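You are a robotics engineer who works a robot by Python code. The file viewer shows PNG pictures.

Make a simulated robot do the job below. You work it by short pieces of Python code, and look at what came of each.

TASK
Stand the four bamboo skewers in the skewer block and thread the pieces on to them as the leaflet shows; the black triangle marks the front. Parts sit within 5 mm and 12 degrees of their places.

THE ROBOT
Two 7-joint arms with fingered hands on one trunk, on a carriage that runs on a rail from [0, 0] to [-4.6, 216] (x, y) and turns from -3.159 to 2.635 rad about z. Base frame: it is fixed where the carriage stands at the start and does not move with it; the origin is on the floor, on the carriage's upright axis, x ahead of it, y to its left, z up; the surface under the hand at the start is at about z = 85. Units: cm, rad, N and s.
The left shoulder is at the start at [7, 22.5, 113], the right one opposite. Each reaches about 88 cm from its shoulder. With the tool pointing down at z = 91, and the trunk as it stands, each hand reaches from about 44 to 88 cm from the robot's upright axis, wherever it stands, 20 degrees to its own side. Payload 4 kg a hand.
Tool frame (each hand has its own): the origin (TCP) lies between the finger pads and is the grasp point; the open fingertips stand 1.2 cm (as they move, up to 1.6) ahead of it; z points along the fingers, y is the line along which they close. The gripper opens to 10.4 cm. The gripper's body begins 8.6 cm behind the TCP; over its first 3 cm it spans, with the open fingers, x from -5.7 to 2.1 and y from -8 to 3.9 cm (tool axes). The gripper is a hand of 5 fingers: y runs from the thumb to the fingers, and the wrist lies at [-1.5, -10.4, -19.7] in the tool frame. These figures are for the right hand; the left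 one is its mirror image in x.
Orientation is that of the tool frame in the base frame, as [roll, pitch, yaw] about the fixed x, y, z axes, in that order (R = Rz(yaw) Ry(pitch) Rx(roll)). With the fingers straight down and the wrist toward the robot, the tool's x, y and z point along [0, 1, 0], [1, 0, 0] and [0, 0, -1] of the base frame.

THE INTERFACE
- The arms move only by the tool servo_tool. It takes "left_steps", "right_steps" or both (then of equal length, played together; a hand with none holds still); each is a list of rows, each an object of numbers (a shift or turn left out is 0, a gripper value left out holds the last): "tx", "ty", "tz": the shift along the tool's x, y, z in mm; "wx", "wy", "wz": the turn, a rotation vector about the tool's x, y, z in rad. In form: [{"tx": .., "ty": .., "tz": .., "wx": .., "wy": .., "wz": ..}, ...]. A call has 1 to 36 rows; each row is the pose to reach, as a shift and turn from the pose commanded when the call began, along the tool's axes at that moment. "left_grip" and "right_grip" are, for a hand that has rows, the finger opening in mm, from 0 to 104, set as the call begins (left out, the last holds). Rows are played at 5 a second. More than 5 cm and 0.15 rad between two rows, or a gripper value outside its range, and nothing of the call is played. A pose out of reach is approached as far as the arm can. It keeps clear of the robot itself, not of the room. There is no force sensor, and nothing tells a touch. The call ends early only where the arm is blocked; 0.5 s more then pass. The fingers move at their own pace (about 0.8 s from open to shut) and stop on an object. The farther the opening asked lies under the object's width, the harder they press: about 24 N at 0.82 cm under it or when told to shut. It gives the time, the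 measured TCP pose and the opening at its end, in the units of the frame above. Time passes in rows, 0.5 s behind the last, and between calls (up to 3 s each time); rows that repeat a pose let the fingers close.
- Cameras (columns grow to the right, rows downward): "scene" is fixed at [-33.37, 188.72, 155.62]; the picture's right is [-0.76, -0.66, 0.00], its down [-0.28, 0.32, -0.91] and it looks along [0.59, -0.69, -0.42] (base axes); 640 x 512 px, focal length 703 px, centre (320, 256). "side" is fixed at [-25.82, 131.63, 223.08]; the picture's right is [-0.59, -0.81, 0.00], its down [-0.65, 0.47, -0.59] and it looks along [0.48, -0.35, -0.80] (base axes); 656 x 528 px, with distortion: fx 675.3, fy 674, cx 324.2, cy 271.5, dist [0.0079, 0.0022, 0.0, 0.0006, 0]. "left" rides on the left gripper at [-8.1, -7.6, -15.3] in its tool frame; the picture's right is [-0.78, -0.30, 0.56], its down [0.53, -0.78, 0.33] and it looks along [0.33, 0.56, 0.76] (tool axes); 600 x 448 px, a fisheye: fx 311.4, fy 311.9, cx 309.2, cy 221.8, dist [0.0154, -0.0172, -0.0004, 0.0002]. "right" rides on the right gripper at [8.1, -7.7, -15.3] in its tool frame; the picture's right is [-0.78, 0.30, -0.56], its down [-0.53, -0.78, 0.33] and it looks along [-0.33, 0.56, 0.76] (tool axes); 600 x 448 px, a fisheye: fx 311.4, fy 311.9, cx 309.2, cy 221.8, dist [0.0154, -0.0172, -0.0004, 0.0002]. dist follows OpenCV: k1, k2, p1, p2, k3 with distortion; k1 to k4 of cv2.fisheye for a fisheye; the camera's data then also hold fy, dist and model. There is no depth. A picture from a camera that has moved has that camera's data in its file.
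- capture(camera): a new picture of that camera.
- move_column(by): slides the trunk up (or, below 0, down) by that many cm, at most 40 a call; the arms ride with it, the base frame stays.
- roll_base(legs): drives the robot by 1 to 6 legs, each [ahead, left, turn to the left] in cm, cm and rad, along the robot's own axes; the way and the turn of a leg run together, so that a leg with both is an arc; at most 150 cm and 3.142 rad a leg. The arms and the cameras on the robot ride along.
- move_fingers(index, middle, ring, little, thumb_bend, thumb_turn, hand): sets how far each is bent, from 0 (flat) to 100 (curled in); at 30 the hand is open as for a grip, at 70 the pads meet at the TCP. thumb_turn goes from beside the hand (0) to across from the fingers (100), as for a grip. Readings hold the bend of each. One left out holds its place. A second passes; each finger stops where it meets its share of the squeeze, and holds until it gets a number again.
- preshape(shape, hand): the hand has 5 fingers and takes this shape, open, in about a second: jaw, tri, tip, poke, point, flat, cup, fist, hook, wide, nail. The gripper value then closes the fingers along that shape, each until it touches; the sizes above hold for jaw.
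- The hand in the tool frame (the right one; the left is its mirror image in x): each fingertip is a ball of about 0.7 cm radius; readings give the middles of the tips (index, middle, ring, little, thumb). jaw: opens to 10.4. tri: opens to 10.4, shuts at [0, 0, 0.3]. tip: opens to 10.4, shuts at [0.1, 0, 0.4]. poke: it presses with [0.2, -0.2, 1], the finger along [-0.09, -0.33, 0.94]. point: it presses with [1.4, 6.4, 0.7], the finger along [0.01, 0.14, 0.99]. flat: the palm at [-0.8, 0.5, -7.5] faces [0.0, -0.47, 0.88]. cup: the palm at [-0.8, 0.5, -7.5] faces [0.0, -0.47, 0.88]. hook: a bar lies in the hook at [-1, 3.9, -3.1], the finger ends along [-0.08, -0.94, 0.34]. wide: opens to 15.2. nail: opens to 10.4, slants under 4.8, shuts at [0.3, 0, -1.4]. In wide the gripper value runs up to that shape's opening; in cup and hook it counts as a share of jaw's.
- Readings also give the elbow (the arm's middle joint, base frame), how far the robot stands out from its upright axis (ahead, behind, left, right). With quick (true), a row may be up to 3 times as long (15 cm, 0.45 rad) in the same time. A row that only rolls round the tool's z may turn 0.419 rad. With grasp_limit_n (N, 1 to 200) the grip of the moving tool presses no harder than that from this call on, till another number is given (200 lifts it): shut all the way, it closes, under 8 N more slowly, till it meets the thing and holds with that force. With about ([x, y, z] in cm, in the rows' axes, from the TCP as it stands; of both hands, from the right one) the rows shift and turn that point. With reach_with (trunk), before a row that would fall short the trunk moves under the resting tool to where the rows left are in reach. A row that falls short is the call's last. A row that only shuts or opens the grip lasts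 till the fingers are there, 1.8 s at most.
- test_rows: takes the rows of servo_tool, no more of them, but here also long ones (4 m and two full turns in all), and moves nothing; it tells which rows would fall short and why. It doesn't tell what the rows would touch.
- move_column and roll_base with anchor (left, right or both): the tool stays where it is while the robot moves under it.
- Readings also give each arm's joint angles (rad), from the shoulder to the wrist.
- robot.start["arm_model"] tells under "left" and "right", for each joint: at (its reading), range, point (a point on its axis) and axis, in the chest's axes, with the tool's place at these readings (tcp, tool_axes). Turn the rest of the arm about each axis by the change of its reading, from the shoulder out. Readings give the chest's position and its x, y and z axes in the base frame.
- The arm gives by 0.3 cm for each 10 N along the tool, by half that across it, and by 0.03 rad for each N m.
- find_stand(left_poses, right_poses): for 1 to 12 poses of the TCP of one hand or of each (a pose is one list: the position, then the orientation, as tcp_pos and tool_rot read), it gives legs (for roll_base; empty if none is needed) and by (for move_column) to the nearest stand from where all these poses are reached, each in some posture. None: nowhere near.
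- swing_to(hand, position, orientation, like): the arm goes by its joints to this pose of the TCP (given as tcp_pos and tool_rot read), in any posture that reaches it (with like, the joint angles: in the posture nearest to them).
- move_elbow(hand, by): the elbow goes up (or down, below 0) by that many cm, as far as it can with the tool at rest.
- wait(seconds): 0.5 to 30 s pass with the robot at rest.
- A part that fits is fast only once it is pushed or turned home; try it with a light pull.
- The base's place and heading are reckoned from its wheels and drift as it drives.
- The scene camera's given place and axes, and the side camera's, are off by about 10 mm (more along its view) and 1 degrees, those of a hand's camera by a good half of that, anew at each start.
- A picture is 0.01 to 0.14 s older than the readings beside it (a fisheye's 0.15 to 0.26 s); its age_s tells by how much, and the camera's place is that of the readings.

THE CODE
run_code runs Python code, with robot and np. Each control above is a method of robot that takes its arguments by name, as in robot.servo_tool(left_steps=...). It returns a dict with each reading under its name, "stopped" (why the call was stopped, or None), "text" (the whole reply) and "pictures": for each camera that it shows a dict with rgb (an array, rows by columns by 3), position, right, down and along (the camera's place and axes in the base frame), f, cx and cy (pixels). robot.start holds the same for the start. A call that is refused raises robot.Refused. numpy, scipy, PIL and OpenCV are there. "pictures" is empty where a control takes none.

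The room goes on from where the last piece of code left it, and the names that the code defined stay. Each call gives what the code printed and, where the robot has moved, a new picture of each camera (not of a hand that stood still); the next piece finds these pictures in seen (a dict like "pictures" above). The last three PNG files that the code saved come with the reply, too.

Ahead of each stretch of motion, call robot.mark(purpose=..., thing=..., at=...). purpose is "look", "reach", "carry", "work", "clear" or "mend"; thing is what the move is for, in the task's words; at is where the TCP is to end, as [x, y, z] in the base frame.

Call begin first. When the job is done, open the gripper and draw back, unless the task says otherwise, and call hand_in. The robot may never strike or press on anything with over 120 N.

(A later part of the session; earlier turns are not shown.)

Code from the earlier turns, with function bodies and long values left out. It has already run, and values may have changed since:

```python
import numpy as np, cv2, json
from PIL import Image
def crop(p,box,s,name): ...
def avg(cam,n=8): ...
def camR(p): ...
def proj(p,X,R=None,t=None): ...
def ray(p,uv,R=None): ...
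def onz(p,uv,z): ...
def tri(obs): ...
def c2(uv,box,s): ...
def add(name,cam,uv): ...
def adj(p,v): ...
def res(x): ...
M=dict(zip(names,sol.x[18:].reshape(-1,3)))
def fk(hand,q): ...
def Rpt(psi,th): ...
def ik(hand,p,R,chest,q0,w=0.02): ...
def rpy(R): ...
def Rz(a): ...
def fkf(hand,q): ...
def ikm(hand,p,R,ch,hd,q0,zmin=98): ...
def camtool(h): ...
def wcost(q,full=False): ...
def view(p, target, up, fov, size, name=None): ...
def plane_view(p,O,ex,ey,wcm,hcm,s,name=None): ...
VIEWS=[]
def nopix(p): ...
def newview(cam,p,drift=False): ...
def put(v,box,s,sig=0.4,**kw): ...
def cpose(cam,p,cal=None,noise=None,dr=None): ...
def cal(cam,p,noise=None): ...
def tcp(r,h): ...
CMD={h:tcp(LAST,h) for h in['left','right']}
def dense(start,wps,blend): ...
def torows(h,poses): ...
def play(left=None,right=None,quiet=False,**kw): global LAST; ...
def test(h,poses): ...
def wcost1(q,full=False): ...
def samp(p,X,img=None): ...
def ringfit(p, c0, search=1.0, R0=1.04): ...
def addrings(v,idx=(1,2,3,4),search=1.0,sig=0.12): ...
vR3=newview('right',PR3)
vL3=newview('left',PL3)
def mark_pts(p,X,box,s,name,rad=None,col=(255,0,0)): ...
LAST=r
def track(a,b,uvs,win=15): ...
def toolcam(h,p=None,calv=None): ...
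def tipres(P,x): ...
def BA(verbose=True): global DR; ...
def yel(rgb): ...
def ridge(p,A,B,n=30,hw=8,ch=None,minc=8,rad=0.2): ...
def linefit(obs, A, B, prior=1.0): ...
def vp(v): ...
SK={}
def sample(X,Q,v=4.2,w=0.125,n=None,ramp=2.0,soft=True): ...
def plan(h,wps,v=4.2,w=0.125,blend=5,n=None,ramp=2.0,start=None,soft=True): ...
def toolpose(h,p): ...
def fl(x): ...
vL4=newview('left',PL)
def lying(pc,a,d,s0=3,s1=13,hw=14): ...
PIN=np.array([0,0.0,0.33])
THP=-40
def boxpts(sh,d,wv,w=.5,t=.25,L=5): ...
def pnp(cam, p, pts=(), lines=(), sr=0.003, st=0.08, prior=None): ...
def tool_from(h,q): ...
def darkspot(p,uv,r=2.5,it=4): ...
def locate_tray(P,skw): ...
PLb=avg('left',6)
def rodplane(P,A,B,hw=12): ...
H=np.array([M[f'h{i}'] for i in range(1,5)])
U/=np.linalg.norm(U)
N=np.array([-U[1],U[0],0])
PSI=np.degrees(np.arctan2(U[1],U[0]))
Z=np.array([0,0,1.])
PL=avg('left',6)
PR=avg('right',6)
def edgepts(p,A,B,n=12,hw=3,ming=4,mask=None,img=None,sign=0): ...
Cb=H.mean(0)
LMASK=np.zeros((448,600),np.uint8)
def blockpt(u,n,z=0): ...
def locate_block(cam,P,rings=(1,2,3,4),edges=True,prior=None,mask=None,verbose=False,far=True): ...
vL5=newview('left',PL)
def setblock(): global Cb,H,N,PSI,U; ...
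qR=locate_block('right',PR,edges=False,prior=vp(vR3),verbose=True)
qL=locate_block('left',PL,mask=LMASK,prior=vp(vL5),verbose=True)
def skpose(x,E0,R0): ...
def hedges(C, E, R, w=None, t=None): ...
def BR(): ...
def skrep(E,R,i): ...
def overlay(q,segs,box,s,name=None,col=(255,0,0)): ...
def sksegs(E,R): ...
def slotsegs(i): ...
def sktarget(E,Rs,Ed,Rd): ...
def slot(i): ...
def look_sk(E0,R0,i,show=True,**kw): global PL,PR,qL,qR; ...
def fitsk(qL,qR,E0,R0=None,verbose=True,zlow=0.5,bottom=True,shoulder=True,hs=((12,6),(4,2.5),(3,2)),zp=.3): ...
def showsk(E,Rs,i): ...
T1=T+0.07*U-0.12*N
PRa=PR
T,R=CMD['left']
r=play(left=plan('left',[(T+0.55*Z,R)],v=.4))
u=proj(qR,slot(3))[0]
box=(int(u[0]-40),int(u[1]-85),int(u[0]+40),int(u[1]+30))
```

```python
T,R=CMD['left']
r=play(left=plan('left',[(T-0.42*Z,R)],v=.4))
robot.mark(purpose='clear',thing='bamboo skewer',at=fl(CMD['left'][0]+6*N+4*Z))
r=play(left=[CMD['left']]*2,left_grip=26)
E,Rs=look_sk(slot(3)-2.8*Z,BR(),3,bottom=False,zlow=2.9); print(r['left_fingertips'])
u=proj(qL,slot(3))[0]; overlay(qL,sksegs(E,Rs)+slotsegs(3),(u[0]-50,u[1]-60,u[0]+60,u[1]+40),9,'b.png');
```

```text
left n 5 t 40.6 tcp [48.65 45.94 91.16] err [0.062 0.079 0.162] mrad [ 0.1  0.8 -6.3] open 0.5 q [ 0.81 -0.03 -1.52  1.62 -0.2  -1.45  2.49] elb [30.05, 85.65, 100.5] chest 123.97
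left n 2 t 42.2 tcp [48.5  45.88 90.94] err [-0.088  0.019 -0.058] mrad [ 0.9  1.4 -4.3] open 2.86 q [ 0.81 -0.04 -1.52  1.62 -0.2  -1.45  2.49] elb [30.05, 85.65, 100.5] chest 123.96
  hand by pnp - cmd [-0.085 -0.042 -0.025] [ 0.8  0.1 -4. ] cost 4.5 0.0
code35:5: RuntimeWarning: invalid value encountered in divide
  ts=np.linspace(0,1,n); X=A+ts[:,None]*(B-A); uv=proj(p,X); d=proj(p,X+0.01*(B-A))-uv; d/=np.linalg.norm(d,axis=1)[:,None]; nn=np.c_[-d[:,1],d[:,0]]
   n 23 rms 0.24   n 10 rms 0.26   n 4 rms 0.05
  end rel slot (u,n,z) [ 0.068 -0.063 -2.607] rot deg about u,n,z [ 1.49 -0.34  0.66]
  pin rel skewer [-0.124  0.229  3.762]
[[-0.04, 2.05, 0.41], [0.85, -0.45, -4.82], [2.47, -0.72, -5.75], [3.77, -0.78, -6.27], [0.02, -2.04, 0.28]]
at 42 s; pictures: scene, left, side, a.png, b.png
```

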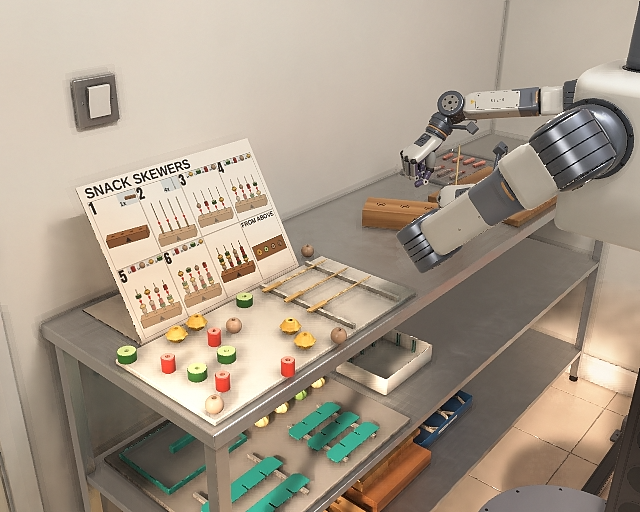

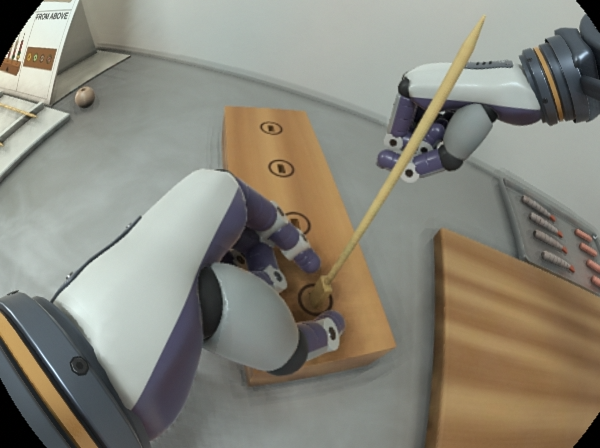

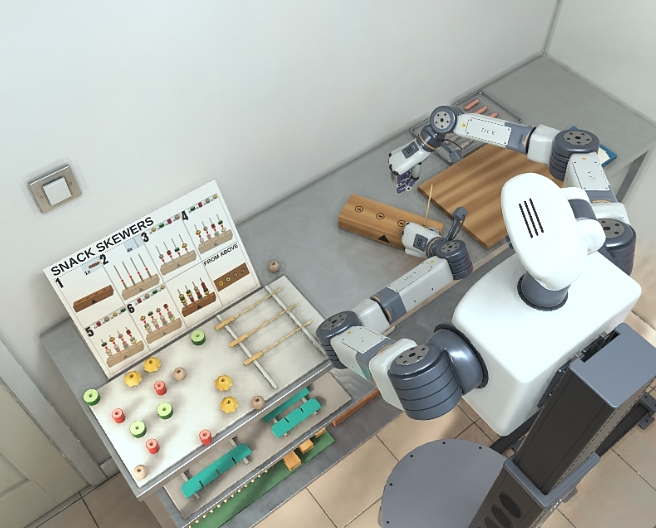

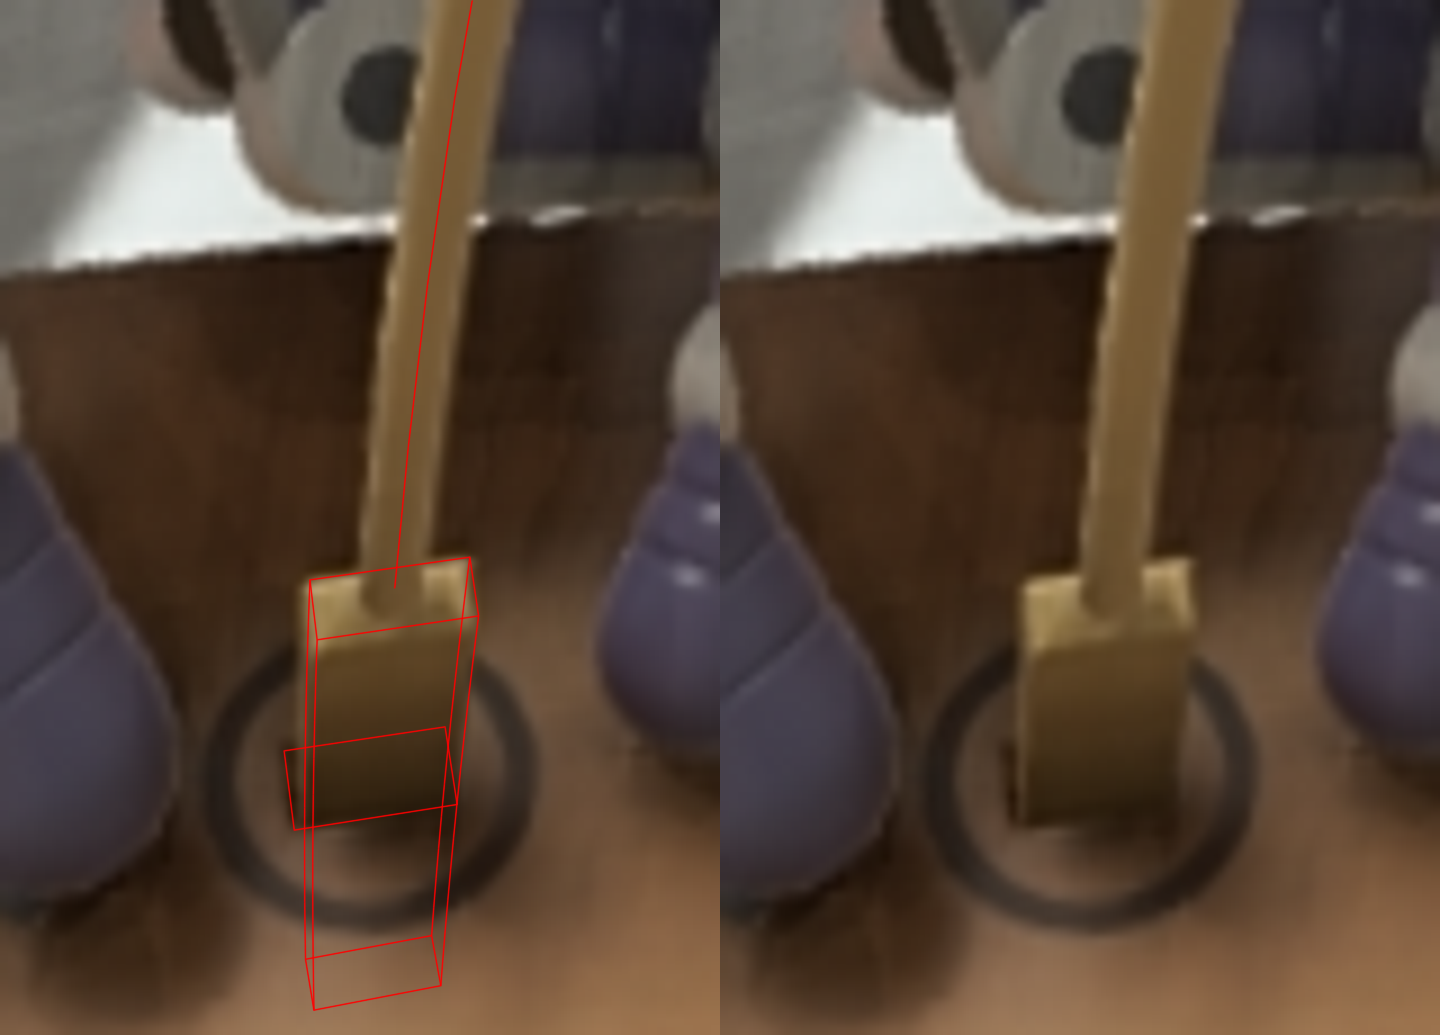

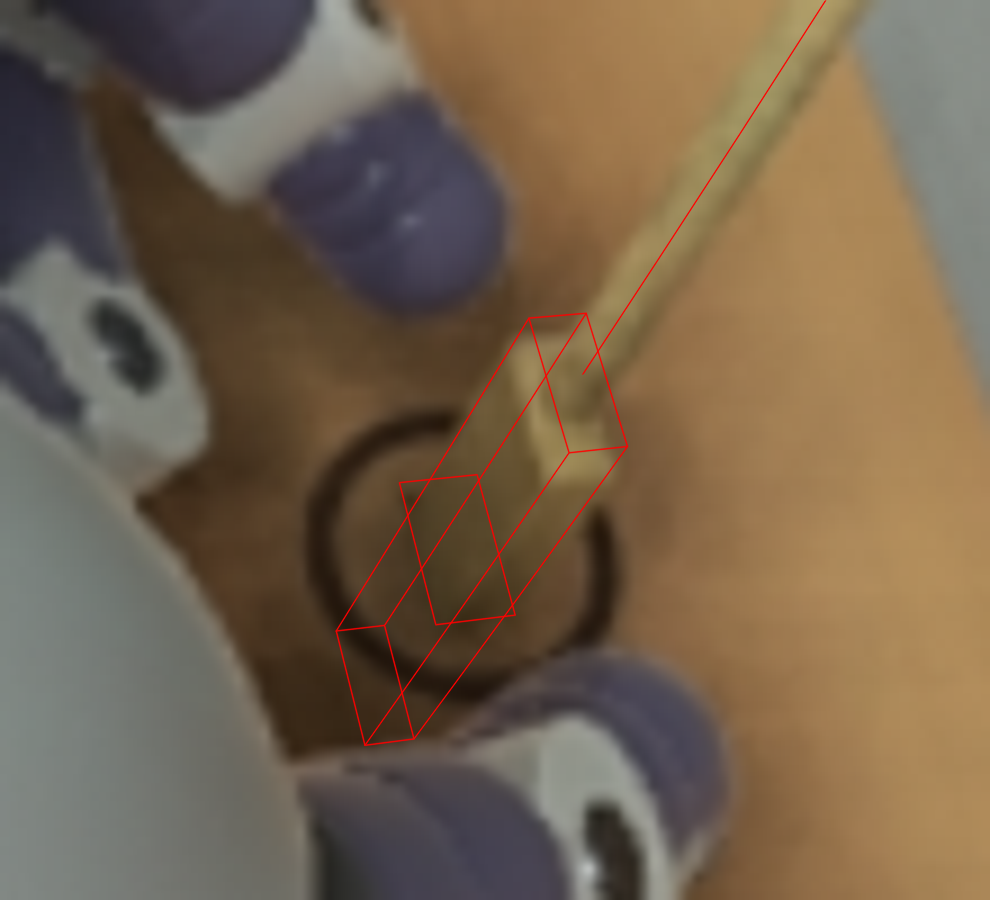

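```python
uL=proj(qL,slot(3))[0]; bL=(int(uL[0]-50),int(uL[1]-60)); uR=proj(qR,slot(3))[0]; bR=(int(uR[0]-40),int(uR[1]-85))
for nm_,l,r_ in (('centre',(565,410),(389,606)),('-u,+n',(541,484),(303,582)),('-u,-n',(612,474),(310,648)),('+u,+n',(510,342),(470,558))):
    X,e=tri([(qL,c2(l,bL,9)),(qR,c2(r_,bR,9))]); print(nm_,BR().T@(X-slot(3)),e)
for i in(1,2,3,4):
    c,rr,e,n=ringfit(qL,M[f'h{i}'],0); print(i,BR().T@(c-M[f'h{i}']),rr,e,n)
c,rr,e,n=ringfit(qR,M['h4'],0); print(BR().T@(c-M['h4']),rr,e,n)
tipuv=(483.5,17)
crop(PL,(450,0,520,70),10,'a.png')
im=plane_view(vp(vR3),slot(3)-1.*U+1.*N,U,-N,2,2,200).astype(float)[...,0]
def width(prof):
    lo_=prof[170:230].mean(); hi_=(prof[50:70].mean()+prof[330:350].mean())/2; k=np.where(prof[60:340]<(lo_+hi_)/2)[0]+60; return (k[0]-200)/200,(k[-1]+1-200)/200
print('slot u',width(im[170:230].mean(0)),'slot -n',width(im[:,130:270].mean(1)))
```

```text
centre [-0.01  -0.132  2.096] [0.04, 0.04]
-u,+n [-0.497  0.145  2.052] [0.03, 0.03]
-u,-n [-0.499 -0.327  2.084] [0.03, 0.03]
+u,+n [0.51  0.112 2.114] [0.04, 0.04]
1 [ 0.014 -0.     0.   ] 1.020423461272609 0.016918808883460344 58
2 [-0.005 -0.008  0.   ] 1.0215495408014184 0.008864304919076088 72
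3 [-0.035 -0.018  0.   ] 1.019441356267423 0.002823890864060163 38
4 [-0.065 -0.031  0.   ] 1.0245931978489144 0.012388482665282839 52
[-0.004  0.003  0.   ] 1.0210294855036193 0.009398184361776757 24
slot u (np.float64(-0.56), np.float64(0.54)) slot -n (np.float64(-0.285), np.float64(0.31))
at 42 s; pictures: a.png
```

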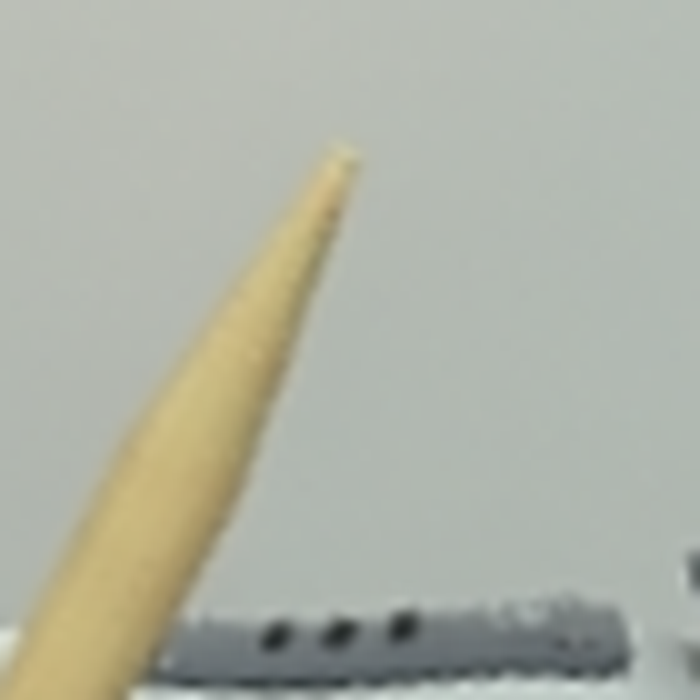

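```python
HW,HT,HL=0.495,0.245,5.0
vL6=newview('left',PL); vL6['noise']=qL['dx']; addrings(vL6,(1,2,3,4),0,.15)
q=vp(vL6)
for i in(1,2,3): vL6['obs'][f'f{i}']=None
ns=['f1','f2','f3','f4','m3']; 
for n in ['f1','f2','f3']: vL6['obs'].pop(n)
crop(PL,(0,30,150,170),7,'a.png')
# fresh views in tray with leaflet spots
for v in (vL4,):
    pc=vp(v)
    for i in(1,2,3): v['obs'][f'f{i}']=(darkspot(pc,proj(pc,M[f'f{i}'])[0],2.2),0.3)
for i in range(1,4):
    A_,B_=SK[i][0],SK[i][0]+15*SK[i][1]; ob=[]
    for v in (VIEWS[3],VIEWS[4],vL3): ob.append((vp(v),ridge(vp(v),A_+.04*(B_-A_),A_+.85*(B_-A_),hw=4)))
    a_,b_,e=linefit(ob,A_,B_); print(a_,b_,round(e,2),M[f's{i}'],M[f'e{i}'],M[f't{i}'])
print(M['m1'],M['m2'],M['m3'],M['kFRb'],M['kFLb'])
```

```text
ring 1 [0.012 0.007 0.   ] 1.02 0.017 58
 ring 2 [-0.    -0.009  0.   ] 1.022 0.009 72
 ring 3 [-0.022 -0.033  0.   ] 1.019 0.003 38
 ring 4 [-0.042 -0.058  0.   ] 1.025 0.012 52
[56.876 98.201 87.056] [57.182 83.204 87.003] 0.14 [56.843 98.241 87.109] [ 56.736 103.293  87.128] [57.274 83.434 86.91 ]
[50.871 98.006 87.039] [51.199 83.01  86.974] 0.13 [50.768 98.059 87.116] [ 50.768 103.158  87.123] [51.163 83.186 86.981]
[44.872 97.882 87.011] [45.179 82.885 86.98 ] 0.14 [44.792 97.951 87.124] [ 44.779 103.017  87.126] [45.139 83.091 86.968]
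[ 34.359 135.24   85.695] [35.637 80.416 85.698] [60.885 81.017 85.699] [43.202 47.5   84.975] [65.815 60.136 85.201]
at 42 s; pictures: a.png
```

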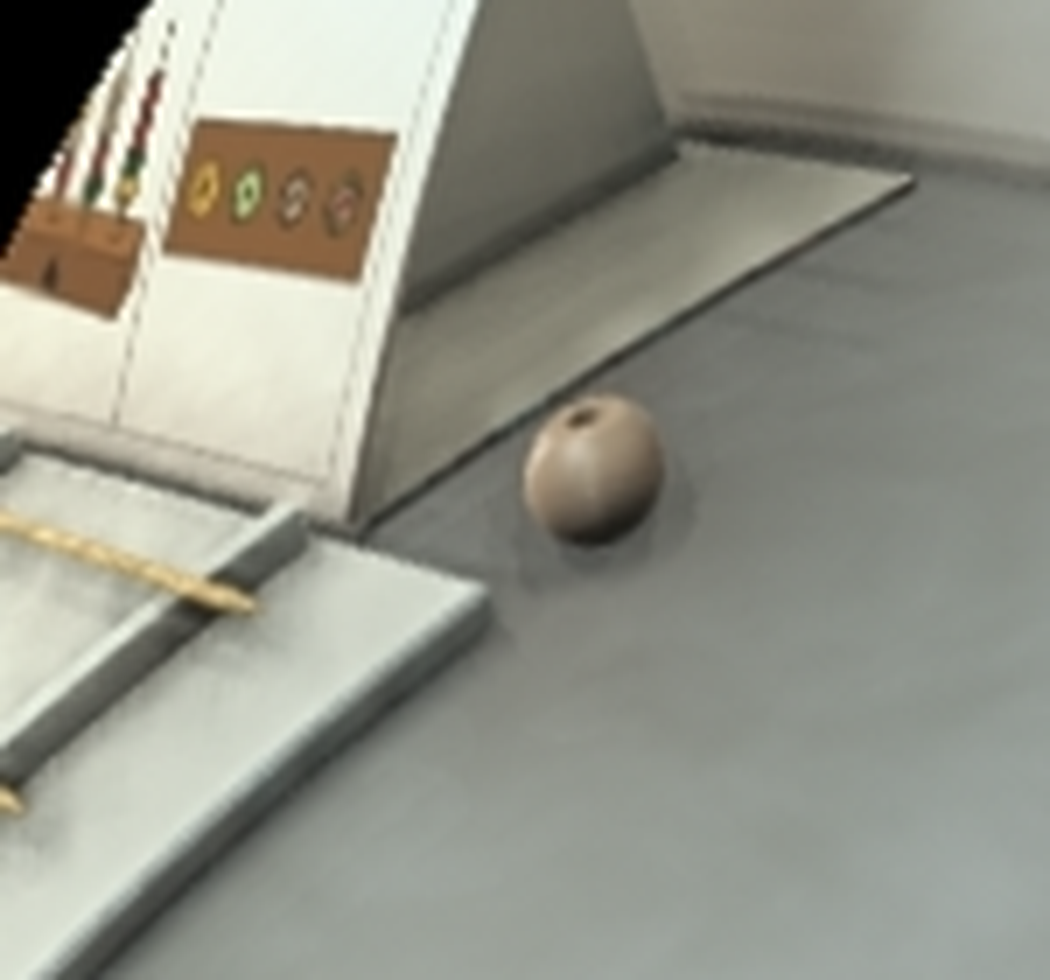

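```python
put(vL6,(0,30),7,f1=(205,189),f2=(247,195),f3=(294,201),f4=(343,207),B4=(594,469),m3=(485,585))
Hold=H.copy(); sd=BA(); setblock(); print(H-Hold,PSI)
for i in range(1,4):
    A_,B_=SK[i][0],SK[i][0]+15*SK[i][1]; ob=[]
    for v in (VIEWS[3],VIEWS[4],vL3): ob.append((vp(v),ridge(vp(v),A_+.04*(B_-A_),A_+.85*(B_-A_),hw=4)))
    a_,b_,e=linefit(ob,A_,B_); d_=(b_-a_)/np.linalg.norm(b_-a_); a_=a_+((M[f's{i}']-a_)@d_)*d_; SK[i]=(a_,d_); print(a_,d_)
for v in (vL5,vL6,vR3):
    q=vp(v); o=[]
    for nm_,A_,B_,ax in(('front',(6,4.5),(12.5,4.5),N),('back1',(-12.5,-4.5),(-2,-4.5),N),('back2',(0,-4.5),(12.5,-4.5),N),('near',(-13,-4),(-13,4),U),('far',(13,-4),(13,4),U)):
        e=edgepts(q,blockpt(*A_),blockpt(*B_),14,2.5,4,LMASK if v['cam']=='left' else None); x_=np.array([(onz(q,u,Cb[2])-Cb)@ax for u,_ in e]); o.append((nm_,len(x_),np.round(np.median(x_),3) if len(x_) else None))
    print(o)
```

```text
scene rms 0.24 worst e1 0.64 
side rms 0.22 worst kFL 0.56 
left rms 0.25 worst kFR 0.76 [-0.5 -0.   0.4  0.  -0.  -0.1]
left rms 0.17 worst t1 0.54 [-1.6 -0.2  0.   0.1 -0.3  0.2]
right rms 0.22 worst t1 0.7 [-0.4  0.2  1.1  0.1 -0.1 -0.2]
right rms 0.23 worst m3 0.6 [-13.5 -15.9  23.3  -1.7   0.9   0.7]
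right rms 0.4 worst m3 1.19 [ 0.8  1.7 -1.3 -0.6 -0.1 -0.1]
left rms 0.26 worst t1 1.12 [-1.1  0.   0.7  0.2  0.2 -0.3]
left rms 0.03 worst f2 0.04 [-0.2  0.7  0.4 -0.1  0.1 -0.2]
left rms 0.2 worst t1 0.43 [ 0.9 -1.7  1.3 -0.2 -0.6  1.5]
left rms 0.17 worst m3 0.65 [ 1.7 -0.3 -0.4  0.4  0.8 -0.2]
cost 78.6665344031757 drift [ 0.097 -0.063  0.001] tips [-1.196  0.468 -0.546  0.673  1.238 -0.027  0.366  0.36   0.561  0.362
 -0.187 -0.408]
scene [-0.843 -0.296 -0.827 -0.03   0.818  0.26 ] +- [0.096 0.094 0.098 0.262 0.26  0.259]
side [-0.385  0.084  0.387 -0.116 -0.555 -0.74 ] +- [0.167 0.149 0.097 0.438 0.489 0.219]
left [ 0.405 -0.004 -0.45  -0.462 -0.373  0.716] +- [0.105 0.089 0.078 0.039 0.049 0.07 ]
right [ 0.237 -0.002  0.455 -0.415 -0.114  0.1  ] +- [0.116 0.12  0.117 0.072 0.066 0.086]
[[-0.045 -0.048  0.049]
 [-0.045 -0.051  0.049]
 [-0.045 -0.054  0.049]
 [-0.045 -0.057  0.049]] 29.06219318164782
[56.85  98.194 87.09 ] [ 0.02  -1.    -0.003]
[50.848 98.017 87.074] [ 0.021 -1.    -0.004]
[44.849 97.91  87.053] [ 0.02  -1.    -0.002]
[('front', 5, np.float64(4.566)), ('back1', 8, np.float64(-4.47)), ('back2', 14, np.float64(-4.459)), ('near', 14, np.float64(-12.999)), ('far', 14, np.float64(12.965))]
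[('front', 11, np.float64(4.554)), ('back1', 14, np.float64(-4.444)), ('back2', 14, np.float64(-4.451)), ('near', 11, np.float64(-13.013)), ('far', 14, np.float64(12.979))]
[('front', 14, np.float64(4.471)), ('back1', 14, np.float64(-4.473)), ('back2', 14, np.float64(-4.486)), ('near', 14, np.float64(-13.006)), ('far', 14, np.float64(12.977))]
at 42 s; pictures: none, as the robot has not moved
```

```python
def locate_block(cam,P,rings=(1,2,3,4),edges=True,prior=None,mask=None,verbose=False,extra=None):
    q=cal(cam,P) if prior is None else dict(prior,rgb=P['rgb']); base=q
    F,Bk,Ne,Fa=(4.555,-4.455,-13.005,12.975) if cam=='left' else (4.47,-4.48,-13.0,12.977)
    for it,hw in enumerate((5,2.5)):
        pts=[]; ln=[]
        for i in rings:
            u=proj(q,M[f'h{i}'])[0]
            if not(15<u[0]<585 and 15<u[1]<433) or (mask is not None and mask[int(u[1]),int(u[0])]): continue
            try: c,rr,e,n=ringfit(q,M[f'h{i}'],.32 if it==0 else 0)
            except Exception: continue
            if verbose and it: print('   ring',i,c-M[f'h{i}'],round(rr,3),round(e,3),n)
            if n>=30 and e<0.03 and abs(rr-1.02)<.03: pts.append((M[f'h{i}'],proj(q,c)[0],0.12 if n>55 else .25))
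        if edges:
            for A_,B_ in(((-12.5,F),(0,F)),((0,F),(12.5,F)),((-12.5,Bk),(0,Bk)),((0,Bk),(12.5,Bk)),((Ne,-4),(Ne,4)),((Fa,-4),(Fa,4))):
                A_,B_=blockpt(*A_),blockpt(*B_); mid=(A_+B_)/2; out=N*np.sign((mid-Cb)@N) if abs((mid-Cb)@N)>4 else U*np.sign((mid-Cb)@U)
                sil=(q['position']-mid)@out<0
                if not sil and (it==0 or (q['position']-mid)@out<2): continue
                e=edgepts(q,A_,B_,14,hw if sil else 2,8 if sil else 4,mask); ln.append((A_,B_,e))
        q=pnp(cam,P,pts+(extra or []),ln,prior=base)
    if verbose: print('  ',cam,q['dx']*[1e3,1e3,1e3,1,1,1],round(q['cost'],2),len(pts),[len(l[2]) for l in ln])
    return q
qR=locate_block('right',PR,edges=False,prior=vp(vR3))
ZS=87.06
def skgrasp(i):
    a_,d_=SK[i]; g=a_-0.7*d_; g[2]=ZS+0.0; R=Rpt(np.degrees(np.arctan2(d_[0],-d_[1])),THP); return g,g-R@PIN,R
def to_skewer(i):
    g,T,R=skgrasp(i); T0,R0=CMD['left']
    return plan('left',[(T0+8*N+3.5*Z,R0),(T+[0,-2,7],R),(T,R)],blend=[4,5])
pL=to_skewer(3); test('left',pL)
def check_grasp(i,others):
    global PL
    PL=avg('left',6); q=locate_tray(PL,others); t_,R_=tool_from('left',q); g,T,R=skgrasp(i)
    e=t_+R_@PIN-g; print('  pnp dx',q['dx']*[1e3,1e3,1e3,1,1,1],round(q['cost'],1),'pin - goal',e,'| cam reading',toolpose('left',PL)[0]-T,'tcp reading',tcp(LAST,'left')[0]-T)
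    a_,d_=SK[i]; wv=np.array([-d_[1],d_[0],0]); Rl=np.array([wv,np.cross(d_,wv),d_]).T
    overlay(q,sksegs(a_-5*d_,Rl)+[[t_+R_@[0,-2,.33],t_+R_@[0,2,.33]]],(260,230,380,350),9,'a.png'); return e
```

```text
20 every row is in reach
left fingertips at the last pose, as now bent (base frame): [[46.9, 98.8, 87.0], [44.6, 96.1, 91.6], [44.2, 96.7, 93.3], [44.1, 97.3, 94.4], [42.7, 98.6, 87.1]]
at 42 s; pictures: scene, side
```

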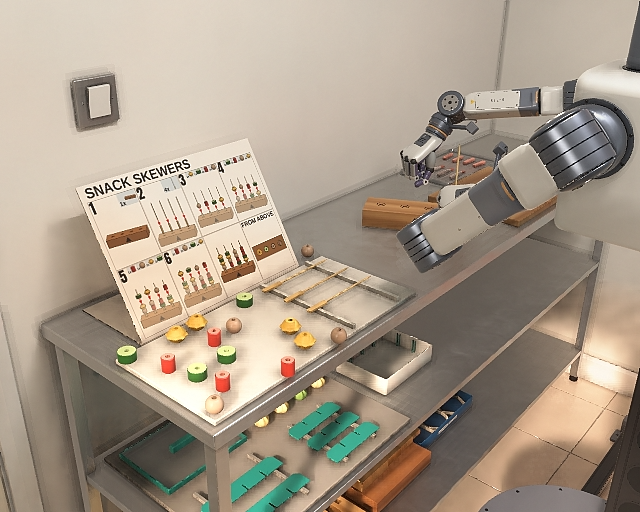

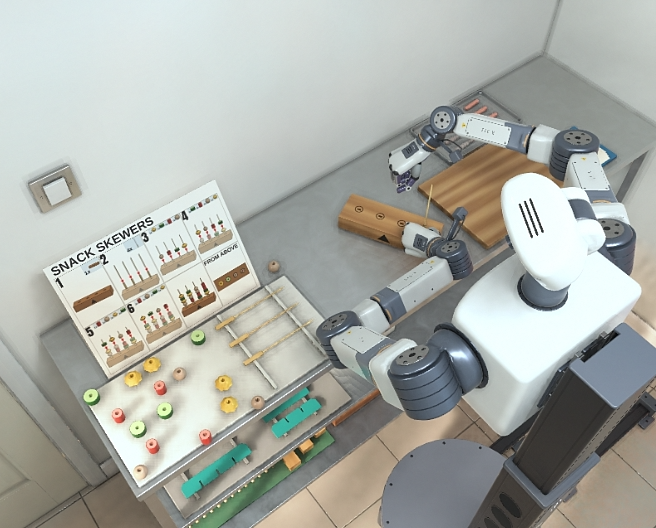

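```python
tt=robot.test_rows(left_steps=torows('left',pL))['text']
assert 'every row is in reach' in tt, tt
robot.mark(purpose='reach',thing='handle of the next bamboo skewer',at=fl(pL[-1][0]))
r=play(left=pL)
e=check_grasp(3,(1,2,3))
```

```text
left n 20 t 46.8 tcp [44.89 98.51 87.31] err [ 0.05   0.112 -0.003] mrad [ 1.9  0.5 -2.1] open 2.85 q [ 1.18  0.93 -1.83  2.12  0.25 -1.7   1.17] elb [25.07, 115.04, 115.1] chest 123.87
  pnp dx [-1.035 -0.592  0.047  0.008 -0.02  -0.019] 0.8 pin - goal [-0.035  0.024 -0.088] | cam reading [-0.046  0.05  -0.057] tcp reading [ 0.05   0.112 -0.003]
at 47 s; pictures: scene, left, side, a.png
```

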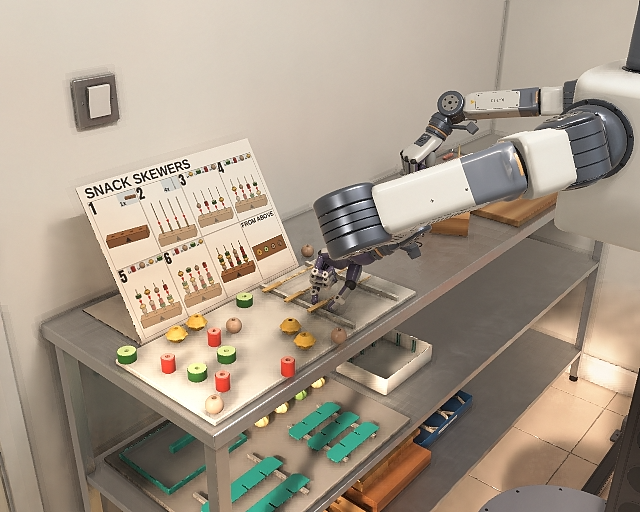

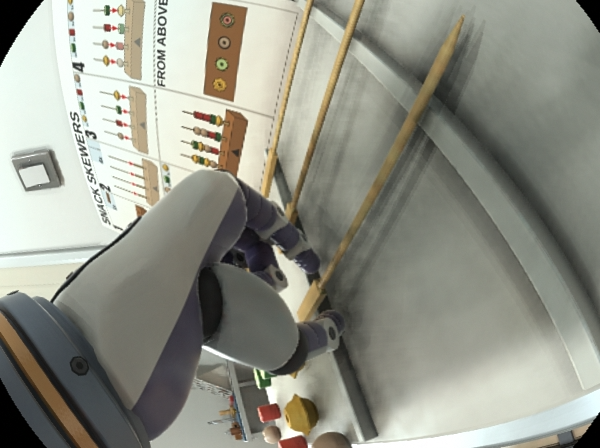

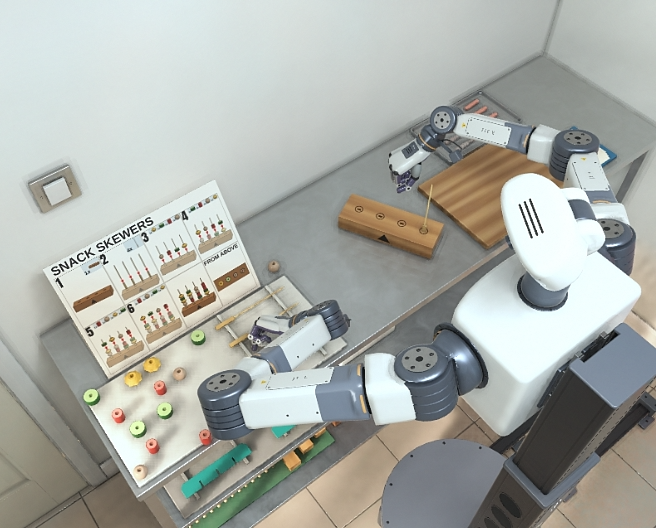

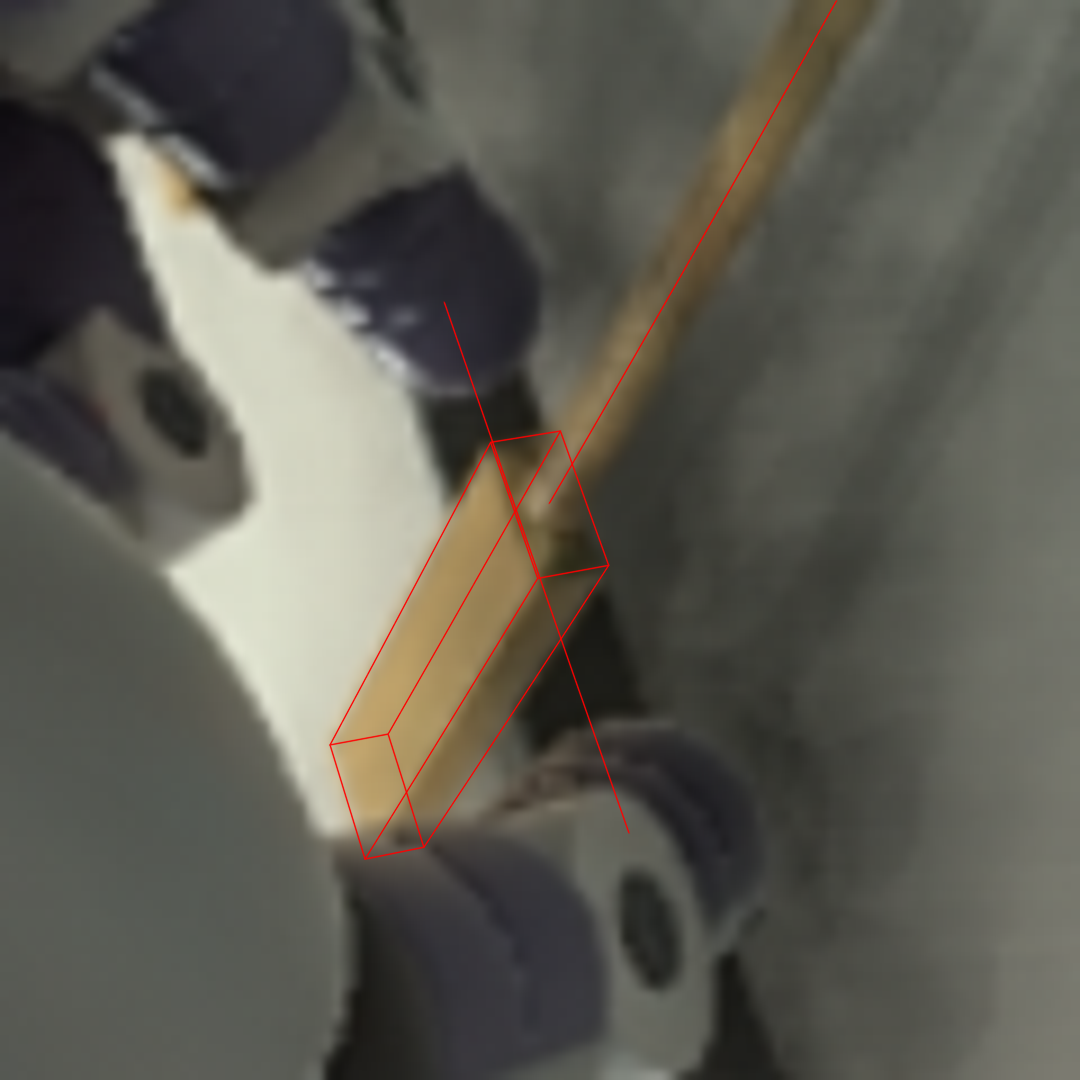

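```python
def close_sk(i,e):
    global PLb
    T,R=CMD['left']; T2=T-np.array([e[0],0,e[2]-0.08])
    r=play(left=[(T2,R)]*8,left_grip=0,grasp_limit_n=6); print(r['left_fingertips'])
    PLb=avg('left',4); dT=R.T@SK[i][1]
    n,rs,tc=rodplane(PLb,PIN+3*dT,PIN+13*dT); off=n@(PIN-tc['position']); ang=np.degrees(n@dT); print('  offset',off,'angle',ang)
    return 0.35<r['left_opening']<0.85 and abs(off)<.25 and abs(ang)<3
def carry_sk(k,h=1.2):
    Rp=Rpt(PSI,90+THP); Tp=slot(k)+(4.25+h)*Z+0.1*N-Rp@PIN; T,R=CMD['left']; psi0=1.2
    pL=plan('left',[(T+[0,0,3],R),(T+[-1,-7,8],Rpt(psi0+2,-28)),(Tp+10*N+2.5*Z,Rp),(Tp,Rp)],blend=[2,5,6])
    tt=robot.test_rows(left_steps=torows('left',pL))['text']; assert 'every row is in reach' in tt, tt
    robot.mark(purpose='carry',thing='bamboo skewer',at=fl(slot(k)+1.4*Z))
    r=play(left=pL); print(r['left_fingertips'])
    return look_sk(slot(k)+h*Z,BR(),k)
if close_sk(3,e): E,Rs=carry_sk(2)
```

```text
left n 8 t 48.8 tcp [44.7  98.34 87.5 ] err [-0.174 -0.058  0.019] mrad [ 1.9  0.5 -2.1] open 0.77 q [ 1.18  0.93 -1.83  2.13  0.25 -1.7   1.17] elb [25.07, 115.04, 115.1] chest 123.87
[[-0.13, 0.75, 0.38], [0.81, -0.2, -5.53], [2.45, -0.69, -6.27], [3.58, -0.76, -6.8], [0.08, -1.24, 0.3]]
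  offset -0.16827861371189795 angle -1.2213619455083045
left n 20 t 53.2 tcp [53.74 48.71 95.44] err [-0.04  -0.047  0.126] mrad [-0.8  0.7 -1.2] open 0.71 q [ 0.92  0.07 -1.42  1.67 -0.04 -1.33  2.36] elb [32.72, 89.32, 103.82] chest 123.95
[[-0.13, 0.75, 0.38], [0.8, -0.12, -5.98], [2.43, -0.48, -6.56], [3.67, -0.42, -6.99], [-0.1, -1.17, 0.33]]
  hand by pnp - cmd [ 0.075 -0.009  0.069] [-1.3  0.4 -1.4] cost 12.5 0.0
   n 28 rms 0.1   n 15 rms 0.19   n 11 rms 0.63   n 12 rms 0.32   n 6 rms 0.05
  end rel slot (u,n,z) [-0.093  0.079  0.827] rot deg about u,n,z [2.03 0.48 1.5 ]
  pin rel skewer [0.116 0.14  4.692]
at 53 s; pictures: scene, left, side, a.png
```

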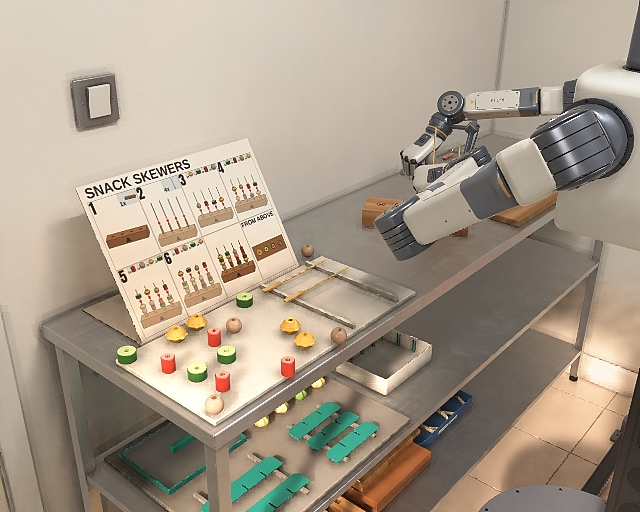

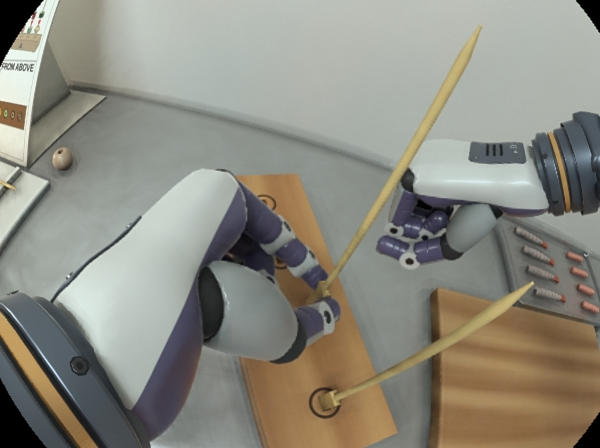

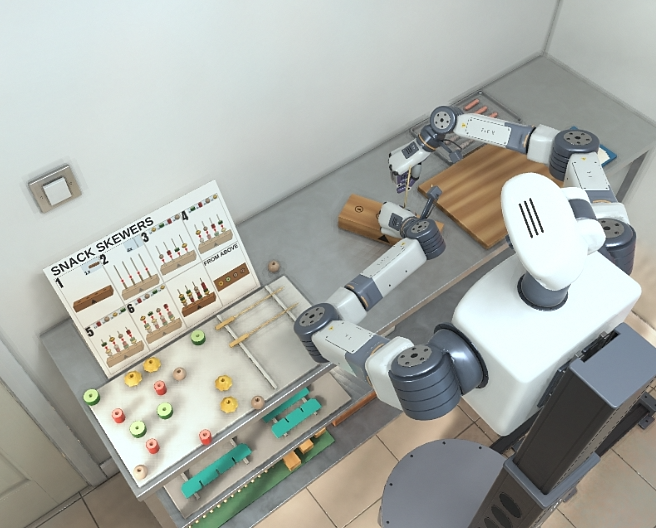

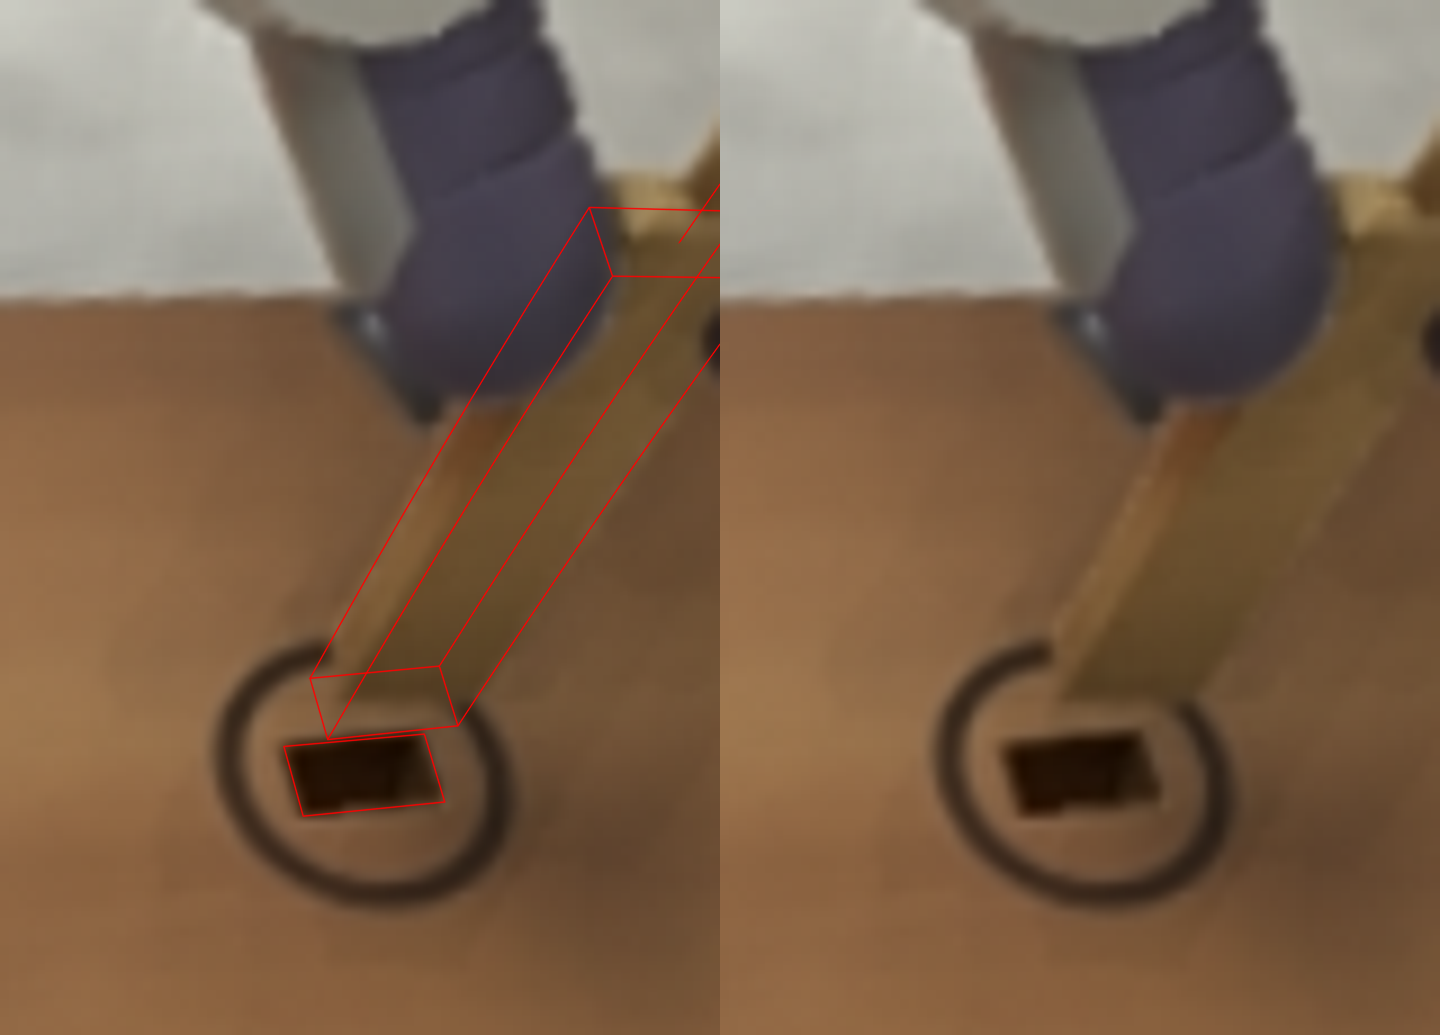

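```python
def blocksegs():
    S=[[blockpt(-13,4.5),blockpt(13,4.5)],[blockpt(-13,-4.5),blockpt(13,-4.5)],[blockpt(-13,-4.5),blockpt(-13,4.5)],[blockpt(13,-4.5),blockpt(13,4.5)]]
    an=np.linspace(0,2*np.pi,30)
    return S+[h+1.02*np.c_[np.cos(an),np.sin(an),0*an] for h in H]
qL=locate_block('left',PL,mask=LMASK,verbose=True)
overlay(qL,blocksegs(),(220,160,420,448),4,'b.png')
def showsk(E,Rs,i):
    u=proj(qR,slot(i))[0]; u2=proj(qR,E+6*Z)[0]; box=(u[0]-25,min(u2[1]-5,u[1]-40),max(u2[0]+15,u[0]+30),u[1]+18); s=int(min(10,850/(box[2]-box[0])))
    Image.fromarray(np.hstack([overlay(qR,sksegs(E,Rs)+slotsegs(i),box,s),overlay(qR,[],box,s)])).save('a.png'); return [int(b) for b in box],s
t_,R_=tool_from('left',qL)
E,Rs=fitsk(qL,qR,E+(4.692-4.3)*Z,Rs,hs=((4,2.0),(3,1.5),(3,1.5))); skrep(E,Rs,2); print(Rs.T@(t_+R_@PIN-E)); print(showsk(E,Rs,2))
```

```text
ring 4 [-0.004 -0.004  0.   ] 1.016 0.008 56
   left [-1.279  0.206 -1.988  0.13   0.178  0.129] 12.51 1 [4, 0, 10, 12, 3, 9]
   n 29 rms 0.13   n 14 rms 0.18   n 10 rms 0.45   n 12 rms 0.36   n 2 rms 0.09
  end rel slot (u,n,z) [-0.09   0.067  1.123] rot deg about u,n,z [2.04 0.49 0.88]
[0.114 0.143 4.396]
([171, 64, 255, 166], 10)
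at 53 s; pictures: b.png, a.png
```

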